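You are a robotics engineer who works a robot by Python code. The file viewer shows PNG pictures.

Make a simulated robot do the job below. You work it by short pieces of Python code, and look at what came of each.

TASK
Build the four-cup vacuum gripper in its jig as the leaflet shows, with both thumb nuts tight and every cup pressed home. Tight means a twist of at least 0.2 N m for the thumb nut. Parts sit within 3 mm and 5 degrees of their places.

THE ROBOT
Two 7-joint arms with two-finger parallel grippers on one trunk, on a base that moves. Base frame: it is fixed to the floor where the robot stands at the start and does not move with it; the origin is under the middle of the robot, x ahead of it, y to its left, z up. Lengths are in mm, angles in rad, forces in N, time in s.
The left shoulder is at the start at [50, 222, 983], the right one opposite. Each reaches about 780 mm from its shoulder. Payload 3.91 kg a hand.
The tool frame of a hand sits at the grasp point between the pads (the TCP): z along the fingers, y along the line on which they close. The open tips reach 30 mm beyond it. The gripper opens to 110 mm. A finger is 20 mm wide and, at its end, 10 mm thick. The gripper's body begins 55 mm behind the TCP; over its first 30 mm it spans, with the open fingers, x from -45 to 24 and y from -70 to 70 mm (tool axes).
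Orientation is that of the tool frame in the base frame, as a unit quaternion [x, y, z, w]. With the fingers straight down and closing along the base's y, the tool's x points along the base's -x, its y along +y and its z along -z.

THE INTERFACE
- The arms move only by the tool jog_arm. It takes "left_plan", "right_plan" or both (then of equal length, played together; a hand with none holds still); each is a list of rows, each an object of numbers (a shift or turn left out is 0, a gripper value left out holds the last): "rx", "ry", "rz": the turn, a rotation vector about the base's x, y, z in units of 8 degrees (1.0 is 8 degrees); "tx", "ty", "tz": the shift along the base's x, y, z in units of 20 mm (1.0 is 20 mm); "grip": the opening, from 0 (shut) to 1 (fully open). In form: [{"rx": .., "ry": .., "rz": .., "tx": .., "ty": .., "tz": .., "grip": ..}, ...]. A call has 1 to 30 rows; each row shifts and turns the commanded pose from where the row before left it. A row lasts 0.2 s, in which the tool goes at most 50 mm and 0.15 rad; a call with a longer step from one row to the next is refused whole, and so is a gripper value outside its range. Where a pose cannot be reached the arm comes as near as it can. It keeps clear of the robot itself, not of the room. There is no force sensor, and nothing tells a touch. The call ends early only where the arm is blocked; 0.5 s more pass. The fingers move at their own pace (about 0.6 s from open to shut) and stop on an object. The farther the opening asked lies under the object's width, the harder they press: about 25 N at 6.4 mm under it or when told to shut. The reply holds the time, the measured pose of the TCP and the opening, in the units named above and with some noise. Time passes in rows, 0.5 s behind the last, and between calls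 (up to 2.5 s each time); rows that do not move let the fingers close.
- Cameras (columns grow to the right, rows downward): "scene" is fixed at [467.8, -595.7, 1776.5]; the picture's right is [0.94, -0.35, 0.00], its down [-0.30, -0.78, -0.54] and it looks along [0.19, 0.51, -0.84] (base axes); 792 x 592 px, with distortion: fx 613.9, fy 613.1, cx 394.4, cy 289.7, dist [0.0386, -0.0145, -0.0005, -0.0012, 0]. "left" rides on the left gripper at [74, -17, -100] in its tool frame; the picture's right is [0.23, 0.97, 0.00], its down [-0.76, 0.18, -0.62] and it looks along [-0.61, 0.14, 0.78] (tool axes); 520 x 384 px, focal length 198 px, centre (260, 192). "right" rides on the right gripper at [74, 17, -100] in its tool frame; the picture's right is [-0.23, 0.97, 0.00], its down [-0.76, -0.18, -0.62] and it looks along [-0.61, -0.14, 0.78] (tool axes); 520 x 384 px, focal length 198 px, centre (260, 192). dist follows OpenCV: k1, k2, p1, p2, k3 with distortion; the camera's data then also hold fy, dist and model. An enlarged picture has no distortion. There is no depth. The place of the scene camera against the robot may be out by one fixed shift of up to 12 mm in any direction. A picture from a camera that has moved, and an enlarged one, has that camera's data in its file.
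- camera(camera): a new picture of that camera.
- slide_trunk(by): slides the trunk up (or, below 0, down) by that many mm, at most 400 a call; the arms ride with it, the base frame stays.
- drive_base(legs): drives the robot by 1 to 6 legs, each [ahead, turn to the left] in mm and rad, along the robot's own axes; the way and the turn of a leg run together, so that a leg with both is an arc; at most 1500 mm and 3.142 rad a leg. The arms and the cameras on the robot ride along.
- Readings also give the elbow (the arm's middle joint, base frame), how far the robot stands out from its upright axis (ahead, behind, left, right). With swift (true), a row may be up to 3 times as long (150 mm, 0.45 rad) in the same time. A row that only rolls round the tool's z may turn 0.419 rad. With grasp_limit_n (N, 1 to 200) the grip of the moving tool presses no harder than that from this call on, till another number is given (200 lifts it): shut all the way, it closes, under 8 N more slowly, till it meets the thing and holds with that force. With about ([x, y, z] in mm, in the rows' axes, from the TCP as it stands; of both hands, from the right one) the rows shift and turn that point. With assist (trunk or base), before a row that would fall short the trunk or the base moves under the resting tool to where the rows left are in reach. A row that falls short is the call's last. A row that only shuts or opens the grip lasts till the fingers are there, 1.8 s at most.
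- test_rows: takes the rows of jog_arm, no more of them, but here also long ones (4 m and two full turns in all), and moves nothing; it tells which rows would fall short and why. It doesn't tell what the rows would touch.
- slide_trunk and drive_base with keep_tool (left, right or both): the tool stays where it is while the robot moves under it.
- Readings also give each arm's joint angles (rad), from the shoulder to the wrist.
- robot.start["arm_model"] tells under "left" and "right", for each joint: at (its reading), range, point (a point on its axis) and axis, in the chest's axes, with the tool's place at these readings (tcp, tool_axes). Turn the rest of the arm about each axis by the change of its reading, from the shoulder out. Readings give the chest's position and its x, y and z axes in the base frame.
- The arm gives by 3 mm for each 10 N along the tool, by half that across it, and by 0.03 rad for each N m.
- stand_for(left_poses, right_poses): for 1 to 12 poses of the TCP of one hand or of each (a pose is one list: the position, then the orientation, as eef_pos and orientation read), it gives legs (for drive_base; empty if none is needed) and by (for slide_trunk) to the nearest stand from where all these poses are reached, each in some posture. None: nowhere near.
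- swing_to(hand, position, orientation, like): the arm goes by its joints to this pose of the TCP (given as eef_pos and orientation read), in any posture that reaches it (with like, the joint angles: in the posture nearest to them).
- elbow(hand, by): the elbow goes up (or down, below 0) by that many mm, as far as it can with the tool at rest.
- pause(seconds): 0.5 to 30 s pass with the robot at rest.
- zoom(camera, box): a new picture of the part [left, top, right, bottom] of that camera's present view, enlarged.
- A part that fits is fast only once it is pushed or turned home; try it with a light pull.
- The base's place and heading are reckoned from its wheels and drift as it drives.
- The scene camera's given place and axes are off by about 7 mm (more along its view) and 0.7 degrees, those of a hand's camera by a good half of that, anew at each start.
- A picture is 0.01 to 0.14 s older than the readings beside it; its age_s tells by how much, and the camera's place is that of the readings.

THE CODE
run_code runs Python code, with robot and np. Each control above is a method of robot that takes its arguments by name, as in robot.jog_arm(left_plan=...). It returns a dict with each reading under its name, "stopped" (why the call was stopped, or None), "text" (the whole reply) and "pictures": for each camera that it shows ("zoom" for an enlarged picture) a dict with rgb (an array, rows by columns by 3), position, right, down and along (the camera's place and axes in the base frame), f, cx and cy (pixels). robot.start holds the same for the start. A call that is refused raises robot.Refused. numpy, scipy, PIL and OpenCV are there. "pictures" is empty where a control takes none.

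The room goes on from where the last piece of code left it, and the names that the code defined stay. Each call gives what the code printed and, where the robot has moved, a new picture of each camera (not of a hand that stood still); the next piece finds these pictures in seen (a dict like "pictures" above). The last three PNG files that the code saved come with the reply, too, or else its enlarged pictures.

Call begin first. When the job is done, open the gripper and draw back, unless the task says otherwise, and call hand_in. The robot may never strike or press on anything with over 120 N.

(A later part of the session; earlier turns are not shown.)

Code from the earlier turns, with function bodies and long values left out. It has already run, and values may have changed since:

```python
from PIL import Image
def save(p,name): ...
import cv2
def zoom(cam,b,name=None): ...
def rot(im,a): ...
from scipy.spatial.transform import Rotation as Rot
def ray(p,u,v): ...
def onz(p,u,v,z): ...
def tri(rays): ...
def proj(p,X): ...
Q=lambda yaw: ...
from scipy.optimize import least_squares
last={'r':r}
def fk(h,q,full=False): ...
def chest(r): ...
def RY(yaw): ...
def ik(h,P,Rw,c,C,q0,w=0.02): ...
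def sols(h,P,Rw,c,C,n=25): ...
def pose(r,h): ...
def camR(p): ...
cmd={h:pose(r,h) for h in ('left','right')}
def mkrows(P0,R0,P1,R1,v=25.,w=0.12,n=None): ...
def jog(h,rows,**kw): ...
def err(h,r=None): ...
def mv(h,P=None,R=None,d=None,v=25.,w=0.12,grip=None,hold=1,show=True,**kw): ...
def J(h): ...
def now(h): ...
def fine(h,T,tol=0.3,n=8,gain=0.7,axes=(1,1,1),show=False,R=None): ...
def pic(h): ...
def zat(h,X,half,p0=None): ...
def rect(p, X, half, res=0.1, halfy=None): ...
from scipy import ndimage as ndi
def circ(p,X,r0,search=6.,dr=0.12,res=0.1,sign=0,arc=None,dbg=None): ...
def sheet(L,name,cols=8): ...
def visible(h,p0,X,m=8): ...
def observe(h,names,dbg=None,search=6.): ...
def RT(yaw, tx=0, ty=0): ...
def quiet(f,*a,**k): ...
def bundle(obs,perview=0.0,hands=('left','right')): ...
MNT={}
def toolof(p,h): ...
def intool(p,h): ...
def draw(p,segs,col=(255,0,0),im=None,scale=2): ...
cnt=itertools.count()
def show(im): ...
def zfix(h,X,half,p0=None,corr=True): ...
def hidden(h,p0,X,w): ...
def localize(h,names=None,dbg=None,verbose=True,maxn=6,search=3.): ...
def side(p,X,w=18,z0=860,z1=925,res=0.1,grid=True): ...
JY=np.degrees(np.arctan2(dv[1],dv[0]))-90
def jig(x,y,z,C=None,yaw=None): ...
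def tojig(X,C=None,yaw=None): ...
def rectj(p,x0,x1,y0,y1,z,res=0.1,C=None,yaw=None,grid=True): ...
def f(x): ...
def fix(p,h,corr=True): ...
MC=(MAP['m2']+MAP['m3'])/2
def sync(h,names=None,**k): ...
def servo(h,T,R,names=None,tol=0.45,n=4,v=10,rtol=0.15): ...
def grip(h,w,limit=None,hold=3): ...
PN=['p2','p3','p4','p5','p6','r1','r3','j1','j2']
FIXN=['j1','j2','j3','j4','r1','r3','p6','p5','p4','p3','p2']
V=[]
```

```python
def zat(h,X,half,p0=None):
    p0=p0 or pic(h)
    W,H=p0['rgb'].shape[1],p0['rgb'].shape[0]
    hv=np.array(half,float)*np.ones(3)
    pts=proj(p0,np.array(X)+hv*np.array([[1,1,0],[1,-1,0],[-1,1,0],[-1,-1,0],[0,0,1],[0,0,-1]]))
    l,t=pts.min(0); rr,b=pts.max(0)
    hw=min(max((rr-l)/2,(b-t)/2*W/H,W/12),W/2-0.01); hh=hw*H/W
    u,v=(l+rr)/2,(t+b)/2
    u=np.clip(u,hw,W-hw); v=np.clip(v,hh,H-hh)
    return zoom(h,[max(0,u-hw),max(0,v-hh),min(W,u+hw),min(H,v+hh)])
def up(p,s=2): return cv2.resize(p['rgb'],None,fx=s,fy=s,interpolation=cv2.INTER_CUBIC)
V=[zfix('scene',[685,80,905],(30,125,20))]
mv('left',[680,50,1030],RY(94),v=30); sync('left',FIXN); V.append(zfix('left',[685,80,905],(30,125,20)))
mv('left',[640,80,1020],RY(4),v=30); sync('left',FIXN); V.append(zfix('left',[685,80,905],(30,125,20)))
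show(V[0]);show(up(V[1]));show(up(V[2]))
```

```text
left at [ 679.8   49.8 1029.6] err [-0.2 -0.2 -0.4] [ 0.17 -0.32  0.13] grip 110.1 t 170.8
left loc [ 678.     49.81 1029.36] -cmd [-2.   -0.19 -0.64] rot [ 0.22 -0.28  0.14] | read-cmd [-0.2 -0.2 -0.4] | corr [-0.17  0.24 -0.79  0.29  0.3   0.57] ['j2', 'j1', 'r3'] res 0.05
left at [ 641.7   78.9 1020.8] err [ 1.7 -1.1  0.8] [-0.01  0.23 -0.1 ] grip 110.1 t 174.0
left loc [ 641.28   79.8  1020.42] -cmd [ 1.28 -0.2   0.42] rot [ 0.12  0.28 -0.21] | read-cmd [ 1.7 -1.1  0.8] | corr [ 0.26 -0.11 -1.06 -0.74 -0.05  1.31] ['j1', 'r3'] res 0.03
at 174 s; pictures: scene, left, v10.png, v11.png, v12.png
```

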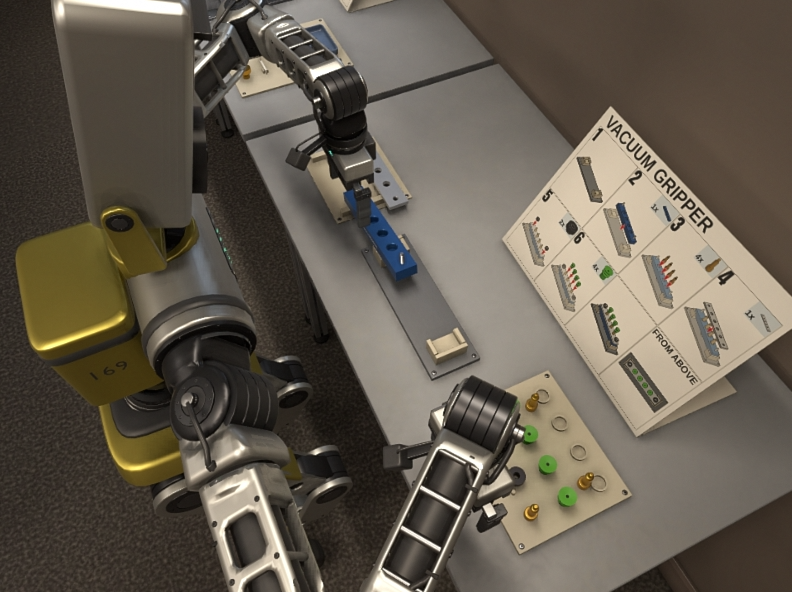

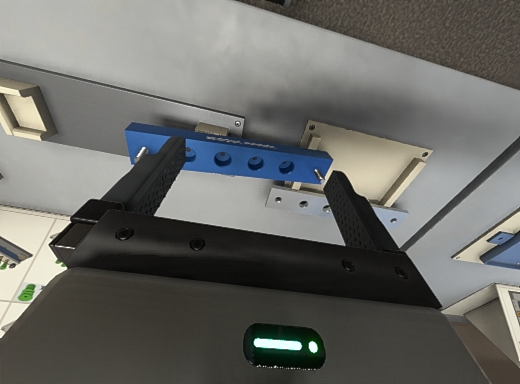

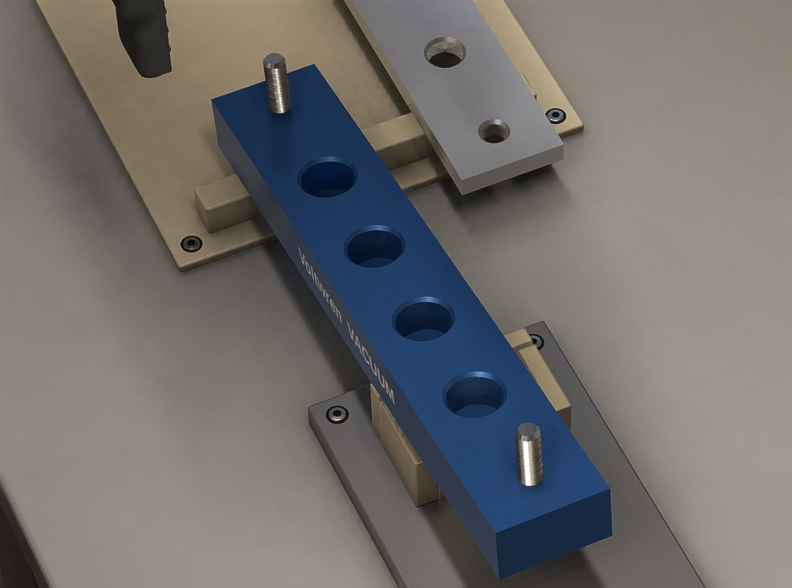

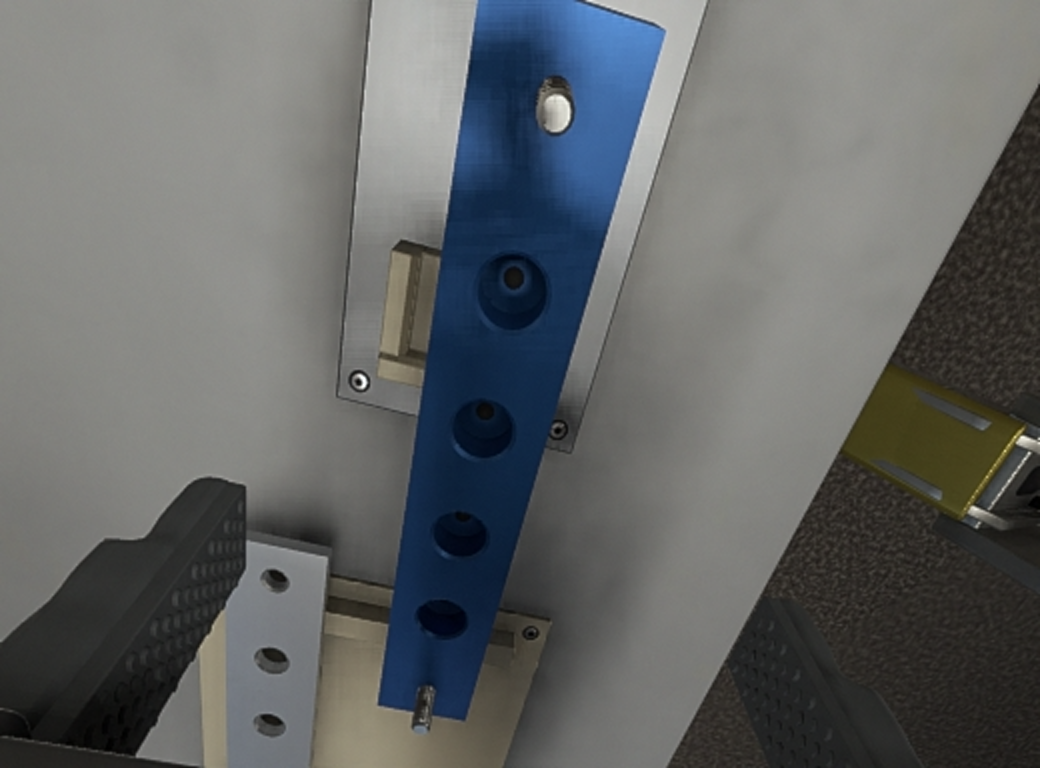

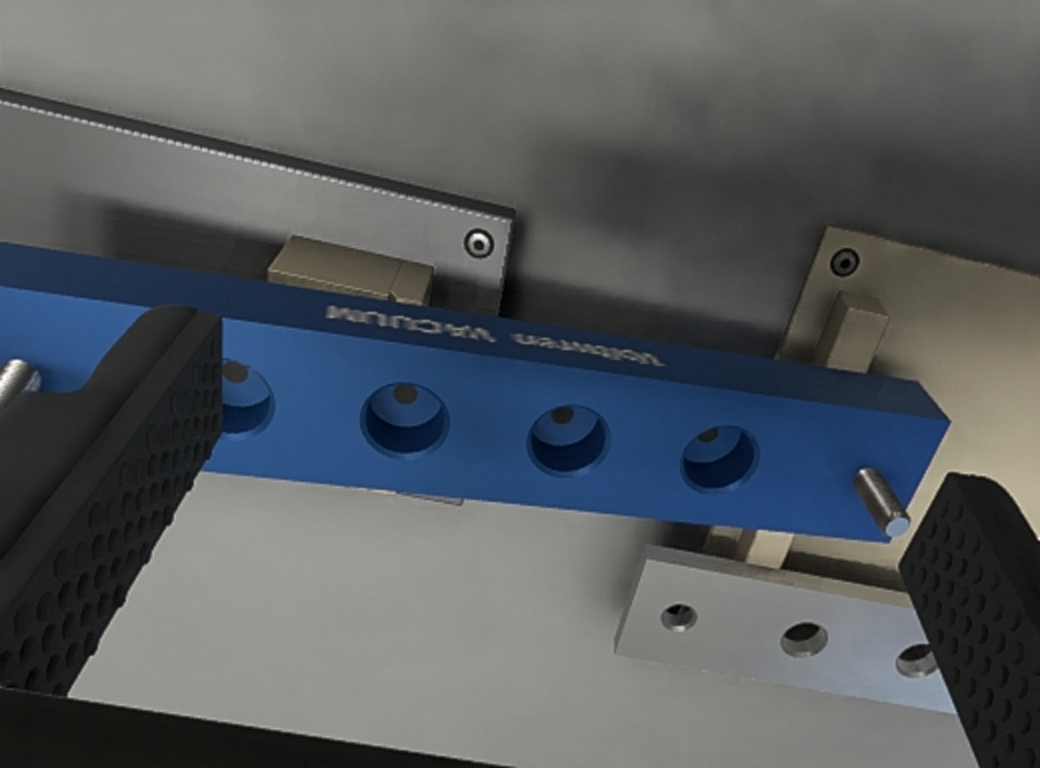

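```python
def fitpose(obs,X0,R0):
    def f(x):
        R=Rot.from_rotvec(x[3:])*R0
        return np.concatenate([(proj(p,X0+x[:3]+R.apply(m))-np.array(uv))*((X0-p['position'])@p['along'])/p['f'] for p,m,uv in obs])
    s=least_squares(f,np.zeros(6),loss='soft_l1',f_scale=0.3)
    return X0+s.x[:3],Rot.from_rotvec(s.x[3:])*R0,np.abs(s.fun).max(),np.sqrt((s.fun**2).mean())
ob=[(V[0],m,uv) for m,uv in [((-20,118,0),(212,98)),((20,118,0),(315,65)),((-20,-118,0),(497,533)),((20,-118,0),(611,490)),((-20,-118,-22),(501,579)),((0,-102,21),(529,429)),((0,102,21),(275,60))]]
ob+=[(V[1],m,np.array(uv)/2) for m,uv in [((-20,-118,0),(665,30)),((20,118,0),(379,705)),((-20,118,0),(466,719)),((0,-102,21),(555,114)),((0,102,21),(421,728)),((0,-60,0),(513,292)),((0,-20,0),(484,429)),((0,20,0),(460,535)),((0,60,0),(442,619))]]
ob+=[(V[2],m,np.array(uv)/2) for m,uv in [((-20,118,0),(950,421)),((-20,118,-22),(917,381)),((0,102,21),(897,526)),((0,-20,0),(404,421)),((0,20,0),(568,441)),((0,60,0),(719,459))]]
Xm,Rm,mx,rms=fitpose(ob,np.array([685,80,912.]),Rot.from_euler('z',8,degrees=True)); print(Xm,Rm.as_euler('ZXY',degrees=True),mx,rms,tojig(Xm))
```

```text
[686.09  68.12 913.93] [ 4.42 -8.19  0.39] 0.9860032860728987 0.39305389269655683 [ -8.   147.56 913.93]
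at 174 s; pictures: none, as the robot has not moved
```

```python
Rg=Rm*RY(90); upv=Rm.apply([0,0,1])
mv('left',Xm+upv*85,Rg,grip=58,v=20); sync('left',FIXN)
servo('left',Xm+upv*45,Rg,FIXN,n=2)
servo('left',Xm+upv*0,Rg,FIXN,n=2,v=8,tol=0.7)
show(zfix('scene',Xm,(30,125,20)))
```

```text
left at [688.2  80.3 998. ] err [ 2.47  0.07 -0.06] [-0.07 -0.05  0.32] grip 57.6 t 177.3
left loc [687.53  79.51 998.46] -cmd [ 1.8  -0.72  0.4 ] rot [ 0.04 -0.03  0.24] | read-cmd [ 2.47  0.07 -0.06] | corr [ 0.    1.69 -0.54  0.37 -0.21  0.32] ['j2', 'r3'] res 0.02
left servo [685.88  75.6  958.72] err [-0.02  1.07  0.25] [-0.27 -0.05 -0.29] n 2
left servo [685.67  67.2  915.37] err [-0.42 -0.92  1.44] [ 0.08 -0.31 -0.19] n 2
at 182 s; pictures: scene, left, v13.png
```

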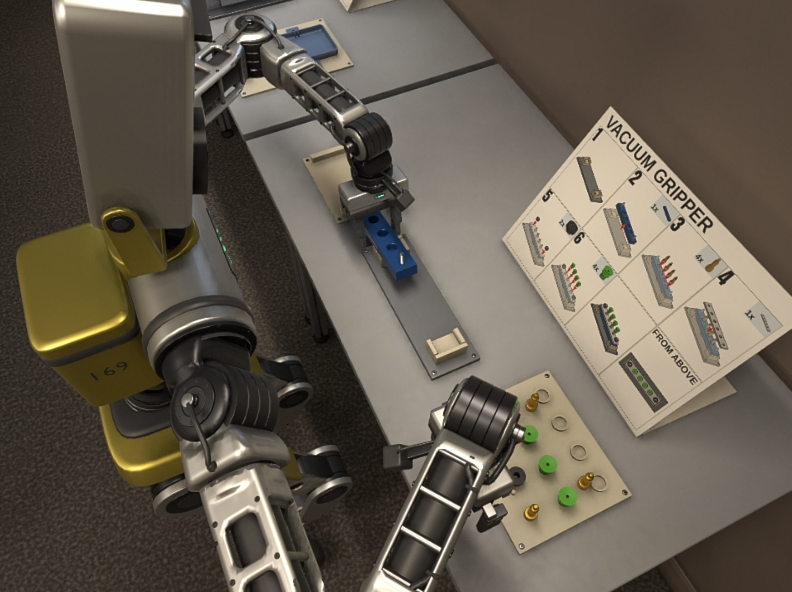

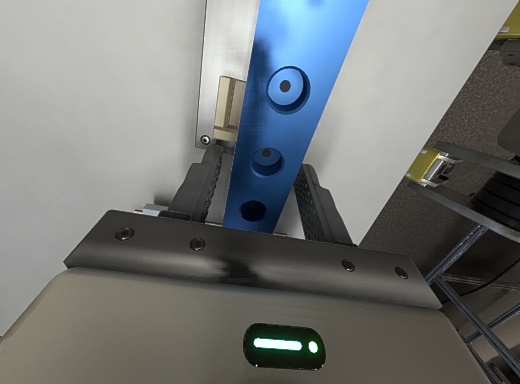

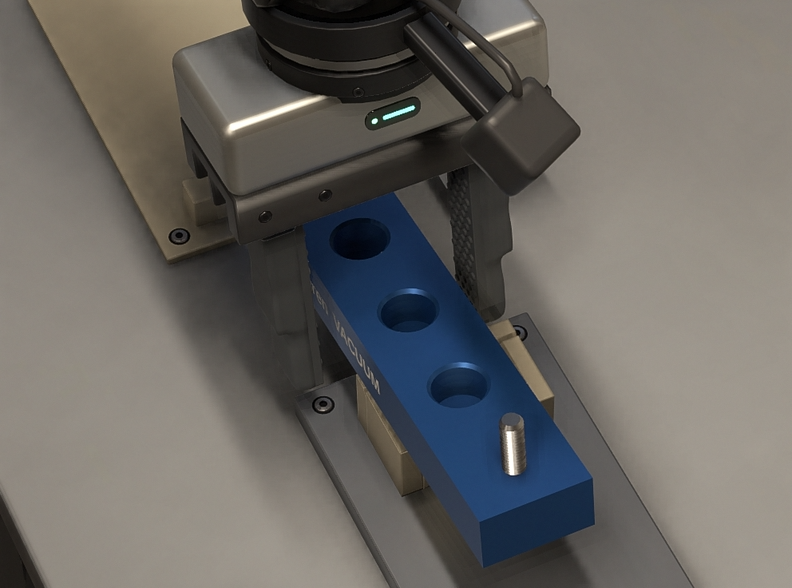

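```python
mv('left',Xm,Rg,hold=2)
r=grip('left',0,hold=5)
r=grip('left',0,limit=60,hold=5); print(r['text'][:400])
def inhand(h,ys=(60,20),z=0,r0=10.4):
    # pockets in the tool frame (tool x points at the camera)
    p0=intool(pic(h),h); out=[]
    for y in ys:
        X=np.array([y,0,z],float); p=intool(zat(h,X,16,p0),h)
        c_,rad,sc_,rms=circ(p,X,r0,search=4,sign=1,dr=0.06); out.append(np.r_[c_[:2],rad,rms])
    return np.array(out)
print(inhand('left'))
mv('left',d=upv*6,v=2); print(inhand('left'))
for i in range(3):
    last['r']=robot.pause(seconds=2); print(last['r']['left_grip_width'],inhand('left').ravel())
```

```text
left at [686.4  67.9 913.7] err [ 0.31 -0.22 -0.23] [ 0.1  -0.4  -0.14] grip 57.6 t 182.7
left grip 39.8 t 184.3
left grip 39.8 t 185.6
t: 185.6
left_eef_pos: [686.5, 68.1, 913.6]
left_orientation: [0.732, -0.678, 0.049, 0.05]
left_grip_width: 39.8
left_joint angles: [1.511, 0.742, -1.614, 2.032, -1.604, 1.382, -0.276]
left_elbow: [567.7, 356.7, 1118.5]
right_eef_pos: [619.5, -419.4, 1021.8]
right_orientation: [-0.035, 0.999, 0.002, 0.001]
right_grip_width: 109.8
right_joint angles: [2.077, 1.66, -1.738, 2.265, 1.759, -1.852, 0.63
[[59.97 -0.22 10.53  0.03]
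 [20.02 -0.17 10.53  0.02]]
left at [686.4  68.8 918.2] err [ 0.33 -0.18 -1.67] [ 0.25  0.1  -0.01] grip 39.8 t 186.5
[[59.97 -0.22 10.53  0.03]
 [20.03 -0.17 10.52  0.02]]
39.8 [59.96 -0.22 10.53  0.03 20.02 -0.17 10.52  0.02]
39.8 [59.96 -0.22 10.53  0.03 20.01 -0.18 10.53  0.02]
39.8 [59.97 -0.22 10.53  0.03 20.01 -0.18 10.53  0.02]
at 193 s; pictures: scene, left, 791_zoom.png, 794_zoom.png, 795_zoom.png
```

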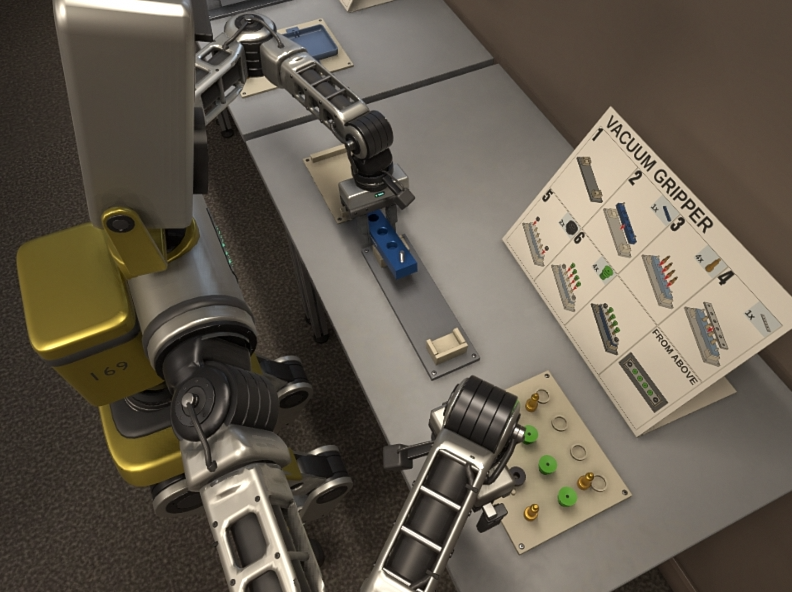

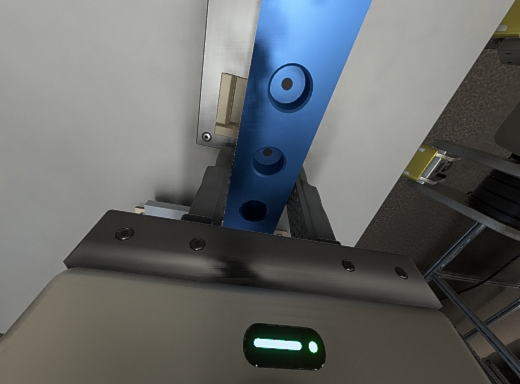

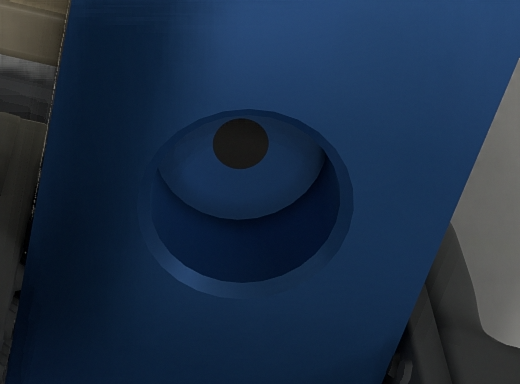

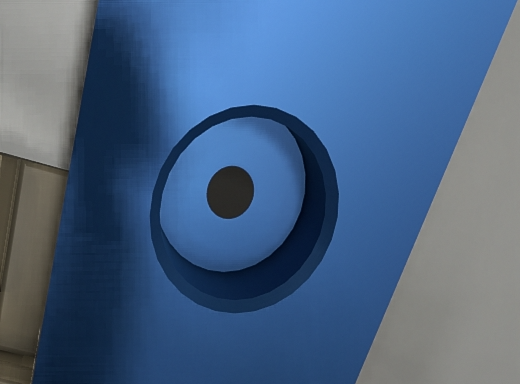

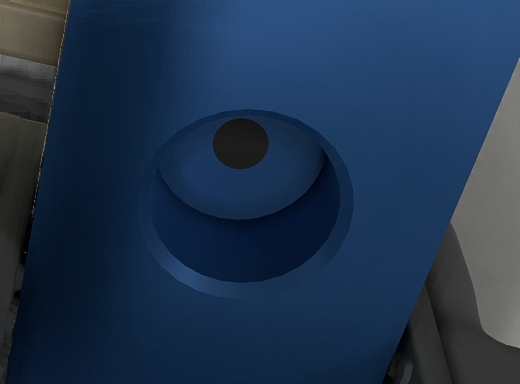

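```python
def held(h,lo,hi):
    w=last['r'][h+'_grip_width']
    if not lo<=w<=hi: raise RuntimeError(f'grip changed {w}')
mv('left',d=[0,0,10],v=3); held('left',38,41)
mv('left',[Xm[0],Xm[1],945],RY(90+JY),v=3,w=0.02); held('left',38,41); print(inhand('left').ravel())
show(zoom('scene',[330,170,470,290]))
for y in (120,90,60,30,0):
    mv('left',jig(0,y,945),v=6); held('left',38,41); a_=inhand('left'); print(a_.ravel())
    if abs(a_[1,0]-20)>1: break
show(zoom('scene',[350,230,500,385]))
```

```text
left at [687.   69.6 930.3] err [0.93 0.62 0.43] [ 0.25  0.1  -0.01] grip 39.8 t 193.8
left at [687.5  69.  944.5] err [ 1.41  0.88 -0.5 ] [-0.16 -0.17  0.05] grip 39.8 t 196.0
[59.97 -0.22 10.53  0.03 20.98 -0.63  9.51  0.13]
left at [696.2  41.8 945.4] err [0.24 0.62 0.4 ] [-0.32 -0.17  0.05] grip 39.8 t 197.5
[59.97 -0.22 10.53  0.03 20.97 -0.61  9.5   0.12]
left at [699.9  10.5 943. ] err [ 1.89 -0.75 -2.  ] [-0.16 -0.17  0.05] grip 39.8 t 198.8
[59.97 -0.22 10.53  0.02 20.98 -0.58  9.49  0.11]
left at [701.9 -17.6 943.9] err [ 1.84  1.08 -1.1 ] [-0.08 -0.08  0.05] grip 39.8 t 200.3
[59.97 -0.22 10.53  0.02 20.98 -0.59  9.49  0.12]
left at [702.3 -50.2 944.1] err [ 0.19 -1.59 -0.9 ] [-0.08 -0.08  0.13] grip 39.8 t 202.2
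[59.97 -0.22 10.53  0.02 20.96 -0.6   9.48  0.11]
left at [704.2 -79.6 943.9] err [ 0.04 -1.06 -1.1 ] [-0.08 -0.08  0.05] grip 39.8 t 203.6
[59.98 -0.22 10.53  0.03 20.93 -0.58  9.45  0.1 ]
at 204 s; pictures: scene, left, v14.png, v15.png
```

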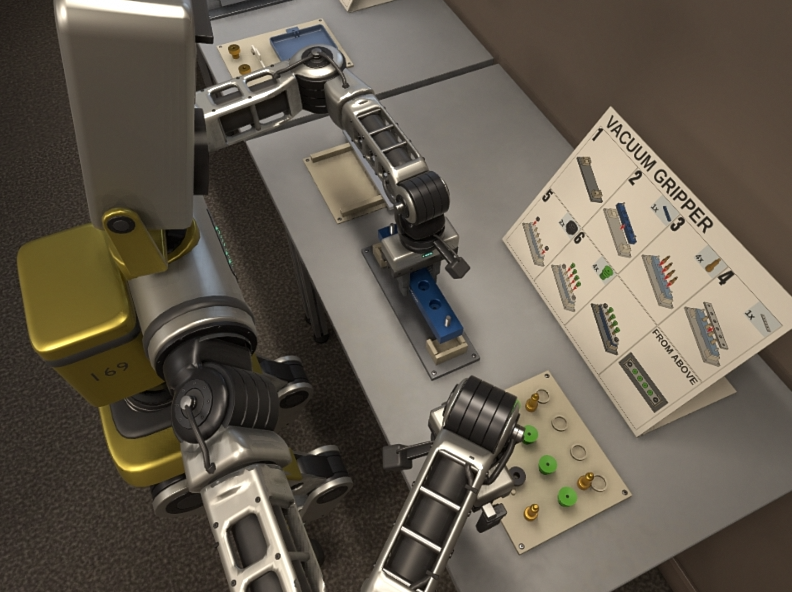

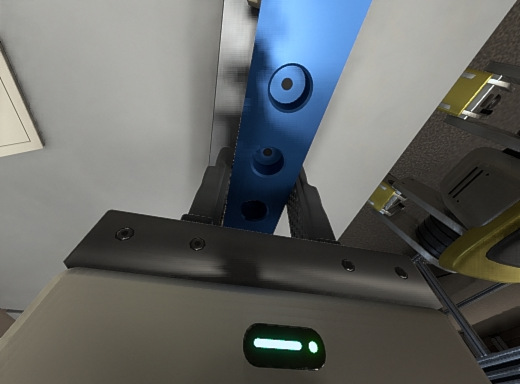

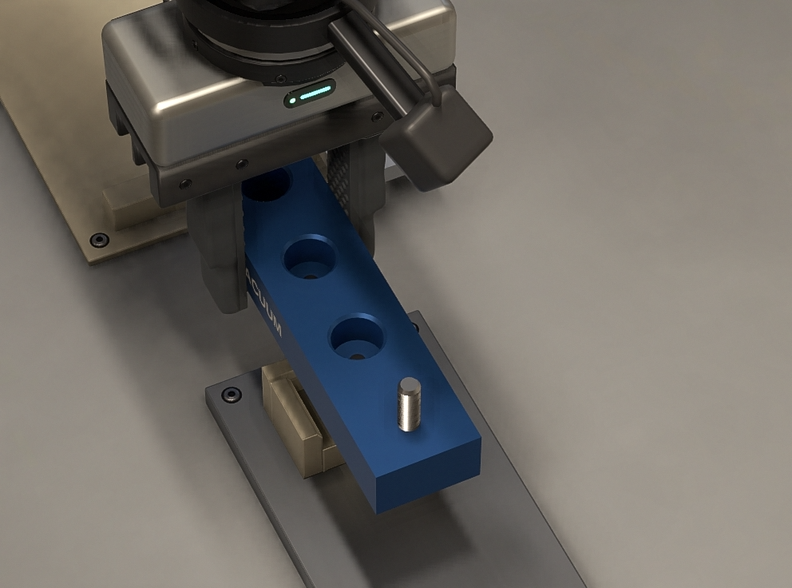

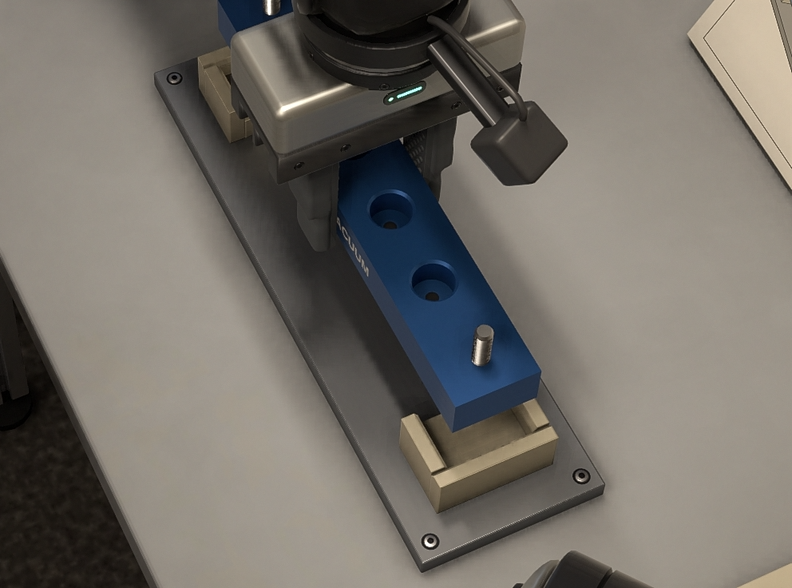

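```python
mv('left',jig(0,0,923),v=5); held('left',38,41)
mv('right',jig(0,-215,1000),RY(4),v=25)
RNF=['j3','j4','t2','t1','t3','c1','c2','c3','c4','j1','j2']
sync('right',RNF)
def seg(a,b,n=12):
    a=np.array(a,float);b=np.array(b,float); t=(np.arange(n)+0.5)/n
    return a+(b-a)*t[:,None],np.tile((b-a)/np.linalg.norm(b-a),(n,1))
def ring(c,r,n=24,a0=0,a1=360):
    t=np.radians(a0+(a1-a0)*(np.arange(n)+0.5)/n); z=np.zeros(n)
    return np.array(c,float)+r*np.stack([np.cos(t),np.sin(t),z],1),np.stack([-np.sin(t),np.cos(t),z],1)
def cat(L): return np.vstack([a for a,b in L]),np.vstack([b for a,b in L])
def efit(views,X0,R0,ranges=(2.5,1.2,0.6),sigT=(3,3,3),sigR=(20,20,20),dbg=None,thr=0.03):
    """views: list of (picture, model) ; model=(pts,tangents) or function(X,R,p)->that, in the object's frame"""
    X=np.array(X0,float);R=R0
    ims=[cv2.GaussianBlur(np.log(p['rgb'].astype(np.float32)+12),(0,0),0.9) for p,m in views]
    x=np.zeros(6)
    for rg in ranges:
        data=[]
        for (p,m),im in zip(views,ims):
            pts,tan=m(X,R,p) if callable(m) else m
            W=X+R.apply(pts); uv=proj(p,W); t=proj(p,W+0.1*R.apply(tan))-uv; t/=np.linalg.norm(t,axis=1)[:,None]+1e-12
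            nrm=np.stack([-t[:,1],t[:,0]],1); mmpp=((W-p['position'])@p['along'])/p['f']
            k=rg/np.median(mmpp); s=np.arange(-k-1,k+1.01,0.25)
            prof=0
            for sh in (-1.5,0,1.5):
                Q_=uv[:,None]+s[None,:,None]*nrm[:,None]+sh*t[:,None]-0.5
                prof=prof+np.stack([ndi.map_coordinates(im[...,c],[Q_[...,1],Q_[...,0]],order=1,mode='nearest') for c in range(3)],-1)/3
            g=np.linalg.norm(prof[:,4:]-prof[:,:-4],axis=-1); ss=s[2:-2]
            i=(g*np.exp(-0.5*(ss/(1.2*k))**2)).argmax(1); gm=g[np.arange(len(i)),i]
            ok=(gm>thr)&(i>0)&(i<len(ss)-1)&(uv[:,0]>3)&(uv[:,1]>3)&(uv[:,0]<im.shape[1]-3)&(uv[:,1]<im.shape[0]-3)
            data.append((p,pts[ok],(uv+ss[i][:,None]*nrm)[ok],nrm[ok],mmpp[ok]))
        def f(x):
            Xx=np.array(X0)+x[:3]; Rx=Rot.from_rotvec(x[3:]/1000)*R0
            return np.concatenate([x[:3]/np.array(sigT),x[3:]/np.array(sigR)]+[((proj(p,Xx+Rx.apply(pts))-e)*n).sum(1)*mm/0.15 for p,pts,e,n,mm in data if len(pts)])
        def rho(z):
            out=np.empty((3,len(z))); out[0]=np.log1p(z); out[1]=1/(1+z); out[2]=-1/(1+z)**2
            out[0,:6]=z[:6]; out[1,:6]=1; out[2,:6]=0; return out
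        s_=least_squares(f,x,loss=rho,f_scale=max(1.,rg*1.5)); x=s_.x
        X=np.array(X0)+x[:3]; R=Rot.from_rotvec(x[3:]/1000)*R0
    res=np.abs(s_.fun[6:])*0.15
    if dbg is not None:
        for (p,m) in views:
            pts,tan=m(X,R,p) if callable(m) else m
            sc=2 if p['rgb'].shape[1]<600 else 768/588
            im=cv2.resize(p['rgb'],None,fx=sc,fy=sc,interpolation=cv2.INTER_CUBIC)
            for u,v in proj(p,X+R.apply(pts))*sc-0.5: cv2.circle(im,(int(round(u*16)),int(round(v*16))),22,(255,0,0),-1,cv2.LINE_AA,4)
            dbg.append(im[:768])
    return X,R,(round(float(np.median(res)),3),round(float((res<0.25).mean()),2),len(res))
RJ=Rot.from_euler('z',JY,degrees=True)
endm=cat([seg((-20,-118,0),(20,-118,0)),seg((20,-118,0),(20,-60,0)),seg((-20,-118,0),(-20,-60,0)),seg((-20,-118,-22),(20,-118,-22)),seg((-20,-118,-22),(-20,-118,0),6),seg((20,-118,-22),(20,-118,0),6),seg((-20,-118,-22),(-20,-60,-22))])
farm=cat([seg((-20,118,0),(-20,105,0),5),seg((-20,118,0),(-20,118,-22),6),seg((-20,118,0),(-8,118,0),5)])
def manpose(dbg=None):
    Pl,Rl=toolof(fix(pic('left'),'left',False),'left'); R0=Rl*RY(90).inv()
    v=[(zfix('right',Pl+R0.apply([0,-95,-10]),32),endm),(zfix('scene',Pl+R0.apply([0,-90,-10]),40),endm),(zfix('scene',Pl+R0.apply([0,100,-10]),30),farm)]
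    X,R,q=efit(v,Pl,R0,sigR=(2,2,2),dbg=dbg)
    print('manifold in jig',tojig(X),'rot',(RJ.inv()*R).as_euler('xyz',degrees=True),q,'tool',tojig(Pl),(RJ.inv()*R0).as_euler('xyz',degrees=True))
    return X,R
dbg=[];X,R=manpose(dbg); show(np.hstack(dbg[:2])); show(dbg[2])
```

```text
left at [704.4 -79.1 923.6] err [ 0.24 -0.56  0.6 ] [-0.08 -0.08  0.05] grip 39.8 t 204.9
right at [ 717.9 -293.  1001.2] err [-0.96  0.04  1.2 ] [0.23 0.01 0.13] grip 109.8 t 207.6
right loc [ 717.6  -293.44 1001.28] -cmd [-1.26 -0.4   1.28] rot [ 0.13 -0.03  0.12] | read-cmd [-0.96  0.04  1.2 ] | corr [ 0.86 -0.33 -0.12 -0.18 -0.82  0.52] ['t2', 'j3', 'c1', 'c2', 't1', 'c4'] res 0.04
manifold in jig [ -0.76   0.85 922.86] rot [-0.23  0.1   0.1 ] (0.031, 0.88, 129) tool [ -1.66   0.78 924.27] [-0.05  0.14  0.11]
at 208 s; pictures: scene, right, left, v17.png
```

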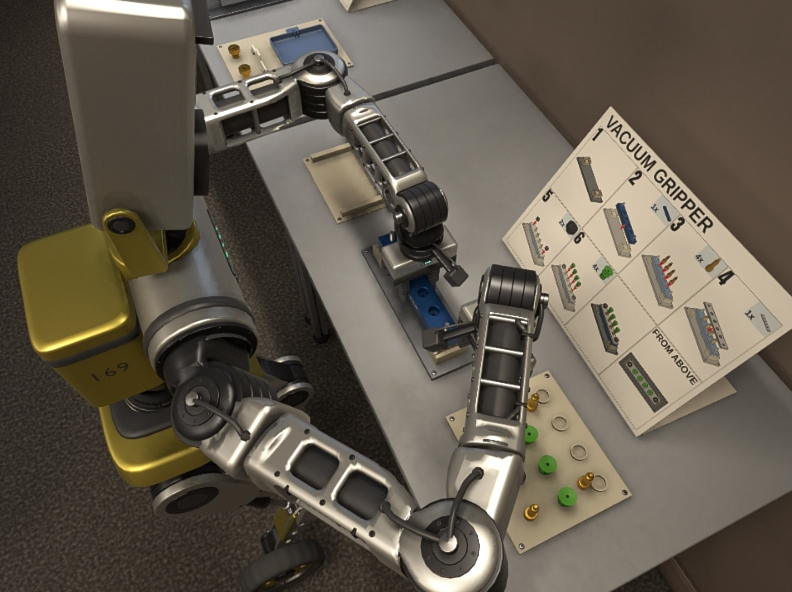

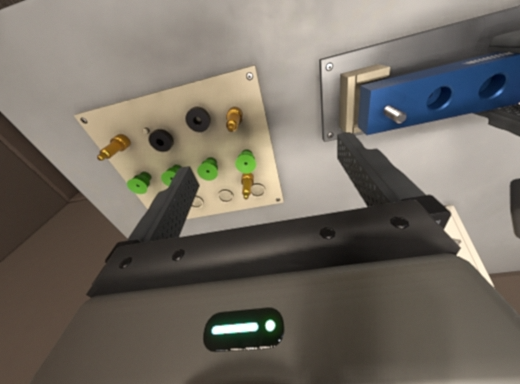

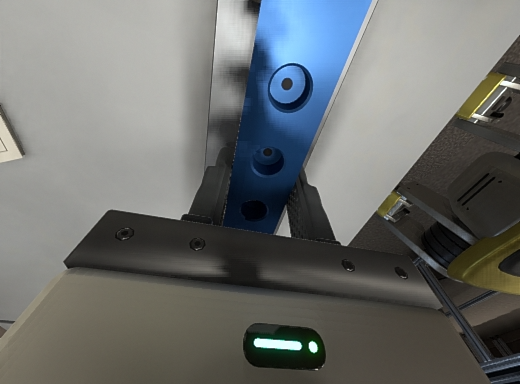

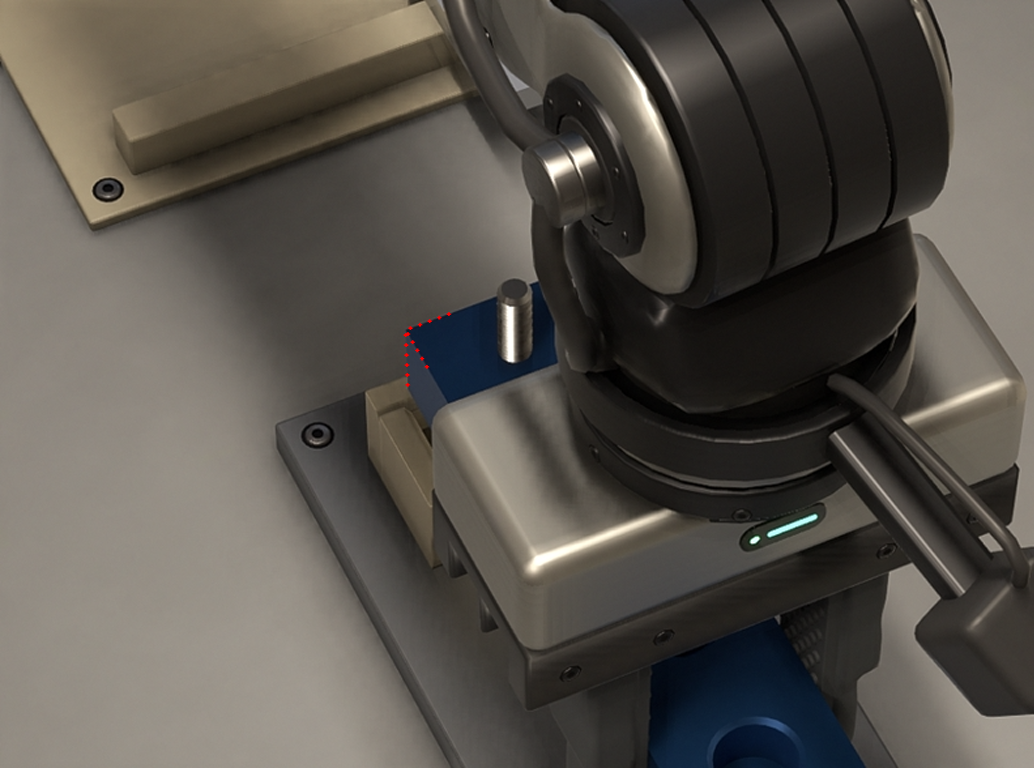

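```python
def show(im):
    im=im['rgb'] if isinstance(im,dict) else im
    if im.shape[1]>1900: im=cv2.resize(im,None,fx=1900/im.shape[1],fy=1900/im.shape[1],interpolation=cv2.INTER_AREA)
    n=f'v{next(cnt)}.png'; Image.fromarray(im).save(n); return n
def correct(h,X,R,Xt,Rt,v=2,g=1.0):
    dR=Rot.from_rotvec(g*(Rt*R.inv()).as_rotvec())
    d=(np.array(Xt)-X); d[:2]*=g
    mv(h,cmd[h][0]+d,dR*cmd[h][1],v=v,hold=2,show=False)
for z in (920.5,919,916):
    correct('left',X,R,jig(0,0,z),RJ); sync('right',RNF,verbose=False); dbg=[]; X,R=manpose(dbg)
show(np.hstack(dbg[:2]))
```

```text
manifold in jig [  0.06  -0.58 920.55] rot [-0.25  0.01  0.09] (0.037, 0.89, 132) tool [ -1.3   -1.68 922.03] [-0.13  0.02  0.12]
manifold in jig [  0.64   0.18 918.64] rot [ 0.26 -0.16  0.07] (0.033, 0.9, 135) tool [  0.55  -0.86 919.05] [ 0.46 -0.08  0.12]
manifold in jig [ -0.85  -0.66 916.18] rot [ 0.21 -0.1   0.07] (0.076, 0.84, 130) tool [ -1.21  -1.73 918.02] [ 0.37 -0.14 -0.02]
at 210 s; pictures: scene, left, v18.png
```

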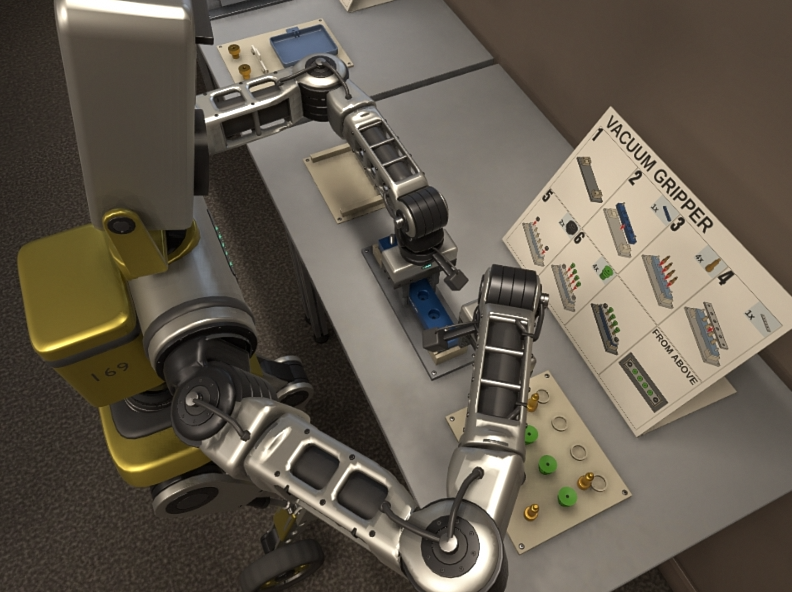

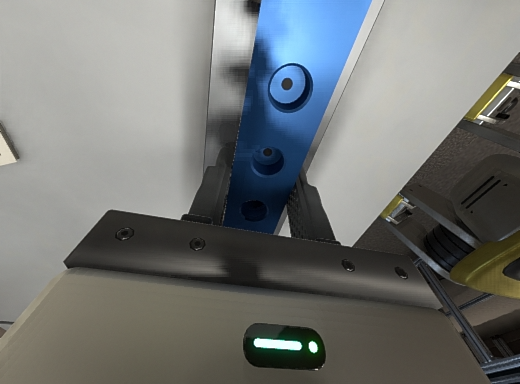

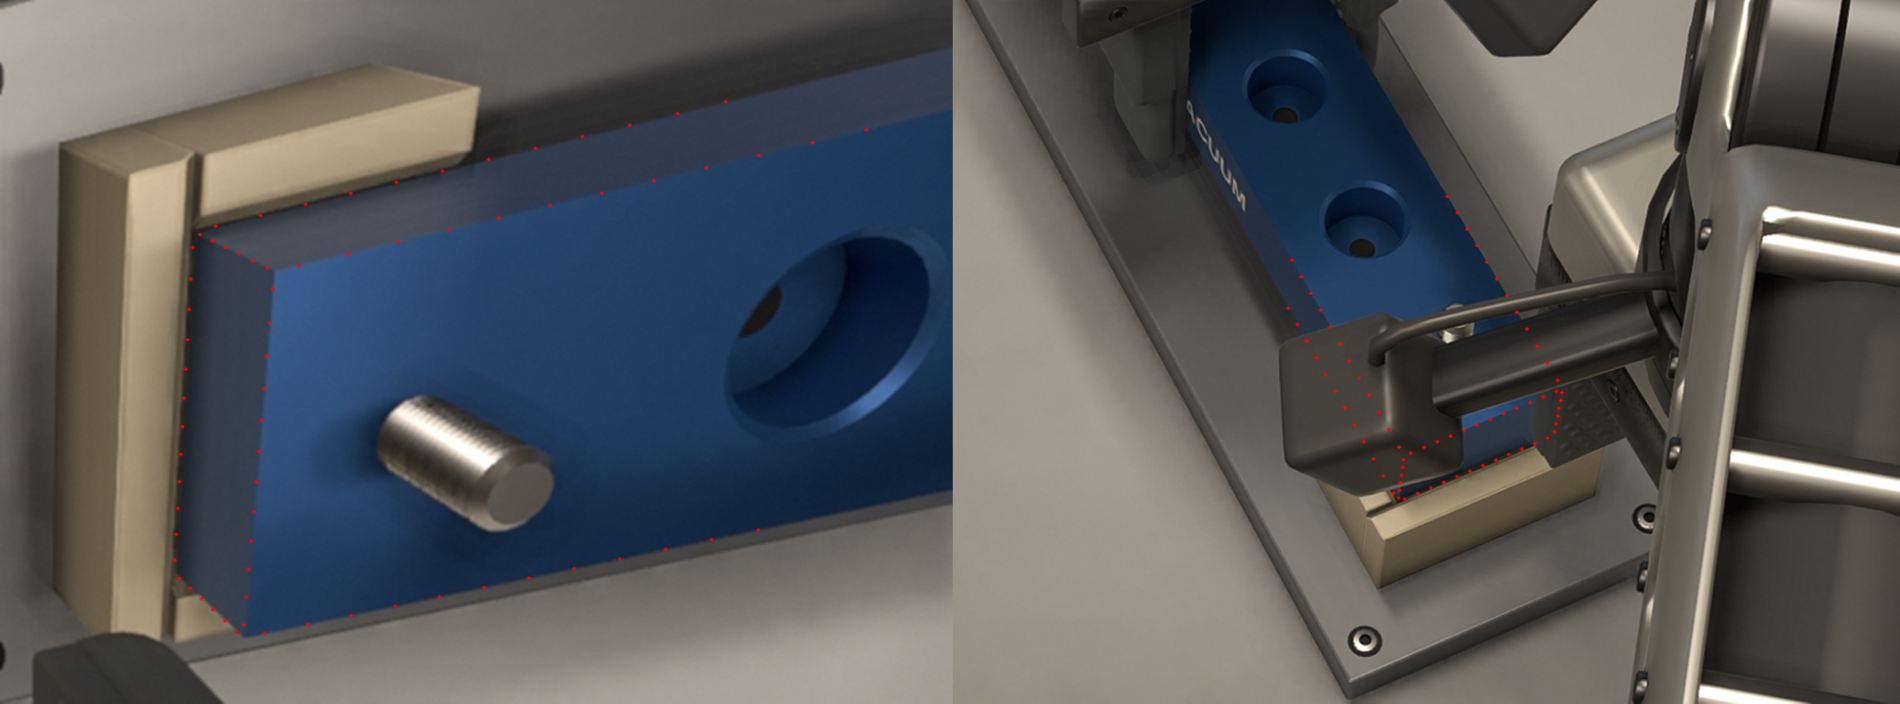

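```python
endm=cat([seg((-20,-118,0),(20,-118,0),16),seg((20,-118,0),(20,-60,0)),seg((-20,-118,0),(-20,-60,0)),seg((-20,-118,-8),(-20,-118,0),4),seg((20,-118,-8),(20,-118,0),4),seg((-20,-85,-22),(-20,-50,-22)),ring((0,-60,0),10.5)])
farm=cat([seg((-20,118,0),(-20,105,0),5),seg((-20,118,0),(-20,118,-8),4),seg((-20,118,0),(15,118,0),10)])
for z in (913,910,907.5,905.5):
    z0=cmd['left'][0][2]; 
    correct('left',X,R,jig(0,0,max(z,X[2]-3.5)),RJ,g=0.5); sync('right',RNF,verbose=False); dbg=[]; Xo=X; X,R=manpose(dbg); print(' cmd dz',cmd['left'][0][2]-z0,'got',X[2]-Xo[2],inhand('left',(60,)))
    if X[2]-z>2: break
show(np.hstack([dbg[0],dbg[2]]))
```

```text
manifold in jig [  0.92   0.59 913.56] rot [ 0.15  0.21 -0.17] (0.065, 0.92, 158) tool [  1.29   0.33 914.7 ] [ 0.25  0.29 -0.26]
 cmd dz -3.1789592991648306 got -2.619402150419205 [[60.01 -0.26 10.53  0.03]]
manifold in jig [  0.44  -0.09 909.93] rot [ 0.12  0.13 -0.15] (0.046, 0.9, 153) tool [  1.    -1.   909.67] [ 0.18  0.18 -0.17]
 cmd dz -3.5 got -3.626871560862128 [[60.03 -0.27 10.51  0.03]]
manifold in jig [ -0.07   0.42 907.44] rot [ 0.07  0.07 -0.16] (0.045, 0.97, 146) tool [ -0.91   0.64 908.36] [ 0.11  0.1  -0.21]
 cmd dz -2.4326855878834976 got -2.493890788445924 [[60.03 -0.26 10.52  0.02]]
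manifold in jig [  0.08   0.31 905.6 ] rot [-0.02  0.13 -0.23] (0.047, 0.95, 148) tool [ -0.54  -0.13 905.97] [ 0.09  0.22 -0.23]
 cmd dz -1.9387947994375736 got -1.8420646343332692 [[60.02 -0.27 10.52  0.03]]
at 214 s; pictures: scene, left, v19.png
```

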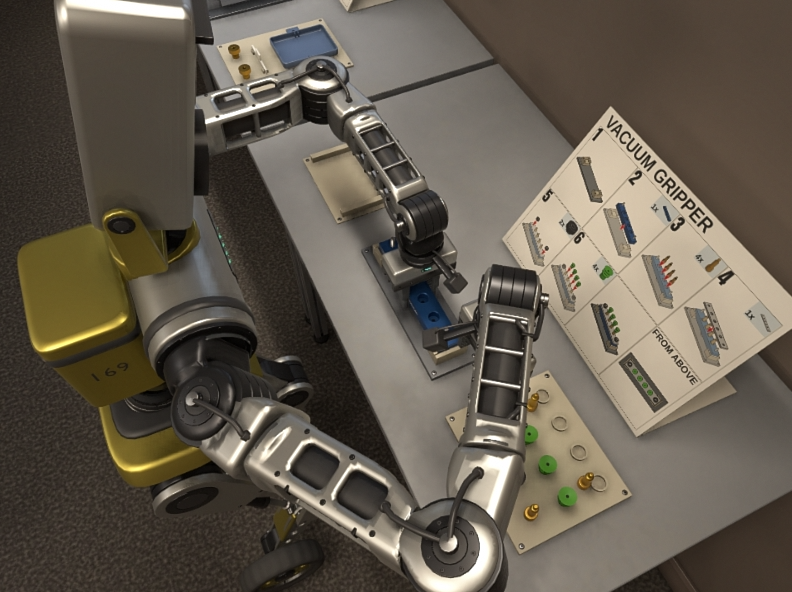

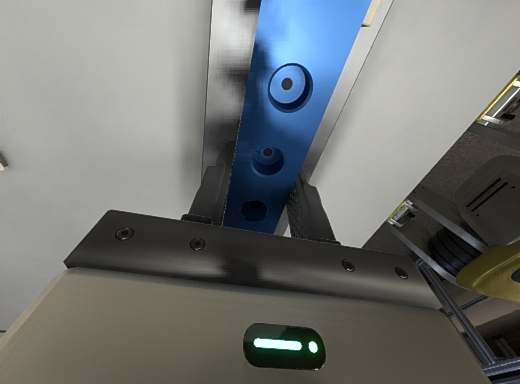

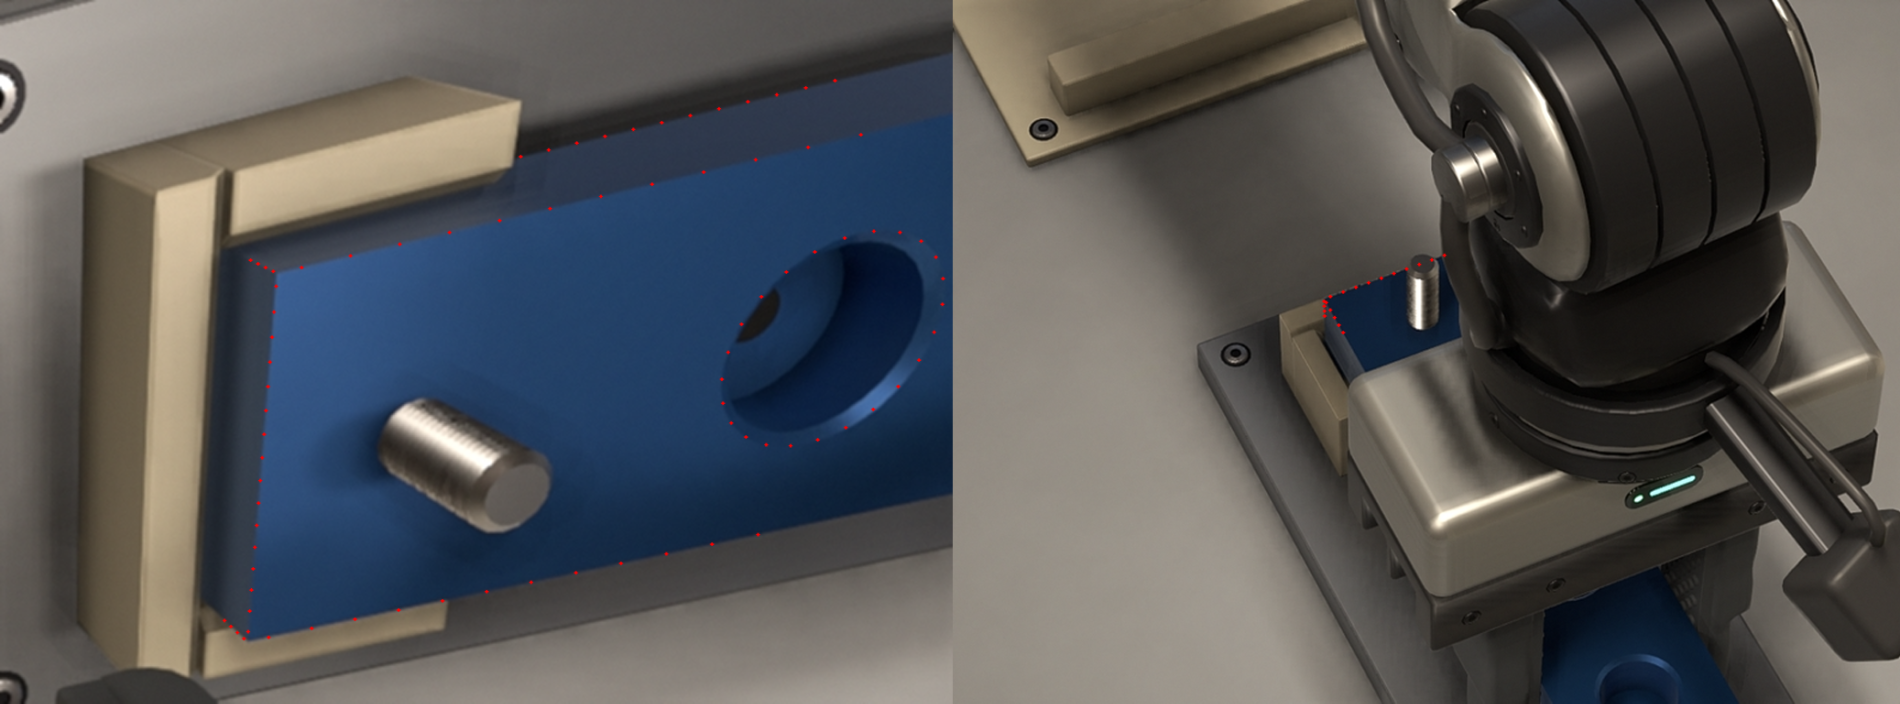

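```python
for i in range(3):
    Xo=X; mv('left',d=[0,0,-1.3],hold=2,show=False); sync('right',RNF,verbose=False); X,R=manpose()
    if Xo[2]-X[2]<0.5: break
mv('left',d=[0,0,0.8],show=False)
grip('left',56,hold=2)
mv('left',d=[0,0,70],v=12)
mv('left',jig(0,260,1010),v=30)
mv('right',jig(30,-60,990),RY(4),v=25); sync('right',RNF)
full=cat([seg((-20,-118,0),(20,-118,0)),seg((20,-118,0),(20,118,0),30),seg((-20,-118,0),(-20,118,0),30),seg((-20,118,0),(20,118,0))]+[ring((0,y,0),10.5) for y in (-60,-20,20,60)])
dbg=[]
v=[(zfix('right',jig(0,-75,905),45),full),(zfix('right',jig(0,30,905),50),full)]
mv('right',[620,-420,1020],RY(4),v=30)
v+=[(zfix('scene',jig(0,-60,905),(25,65,10)),full),(zfix('scene',jig(0,60,905),(25,65,10)),full)]
XM,RM,q=efit(v,X,R,dbg=dbg,ranges=(1.5,0.8,0.5)); print(tojig(XM),(RJ.inv()*RM).as_euler('xyz',degrees=True),q)
show(np.hstack(dbg[2:]))
```

```text
manifold in jig [ -0.05  -0.14 905.42] rot [-0.07  0.15 -0.15] (0.051, 0.94, 149) tool [ -0.59  -0.64 905.79] [ 0.04  0.2  -0.18]
left grip 56.1 t 215.9
left at [703.2 -79.6 976.4] err [-0.83 -0.48  1.5 ] [ 0.05  0.27 -0.14] grip 56.1 t 217.6
left at [ 685.4  180.7 1010.6] err [-0.98 -0.15  0.6 ] [ 0.06  0.11 -0.22] grip 56.1 t 219.9
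right at [ 738.4 -137.2  989.5] err [ 0.21 -0.85 -0.5 ] [0.11 0.   0.13] grip 109.8 t 222.0
right loc [ 738.42 -136.99  988.61] -cmd [ 0.23 -0.63 -1.39] rot [0.09 0.07 0.08] | read-cmd [ 0.21 -0.85 -0.5 ] | corr [ 0.46 -0.45 -0.56 -0.08 -1.76 -0.96] ['j3', 'j4', 't2', 'c1', 'c2'] res 0.06
right at [ 617.5 -421.9 1020.7] err [-2.5 -1.9  0.7] [-0.12  0.11  0.13] grip 109.8 t 224.9
[ -0.17  -0.4  905.76] [-0.14  0.32 -0.17] (0.058, 0.99, 465)
at 225 s; pictures: scene, right, left, v20.png
```

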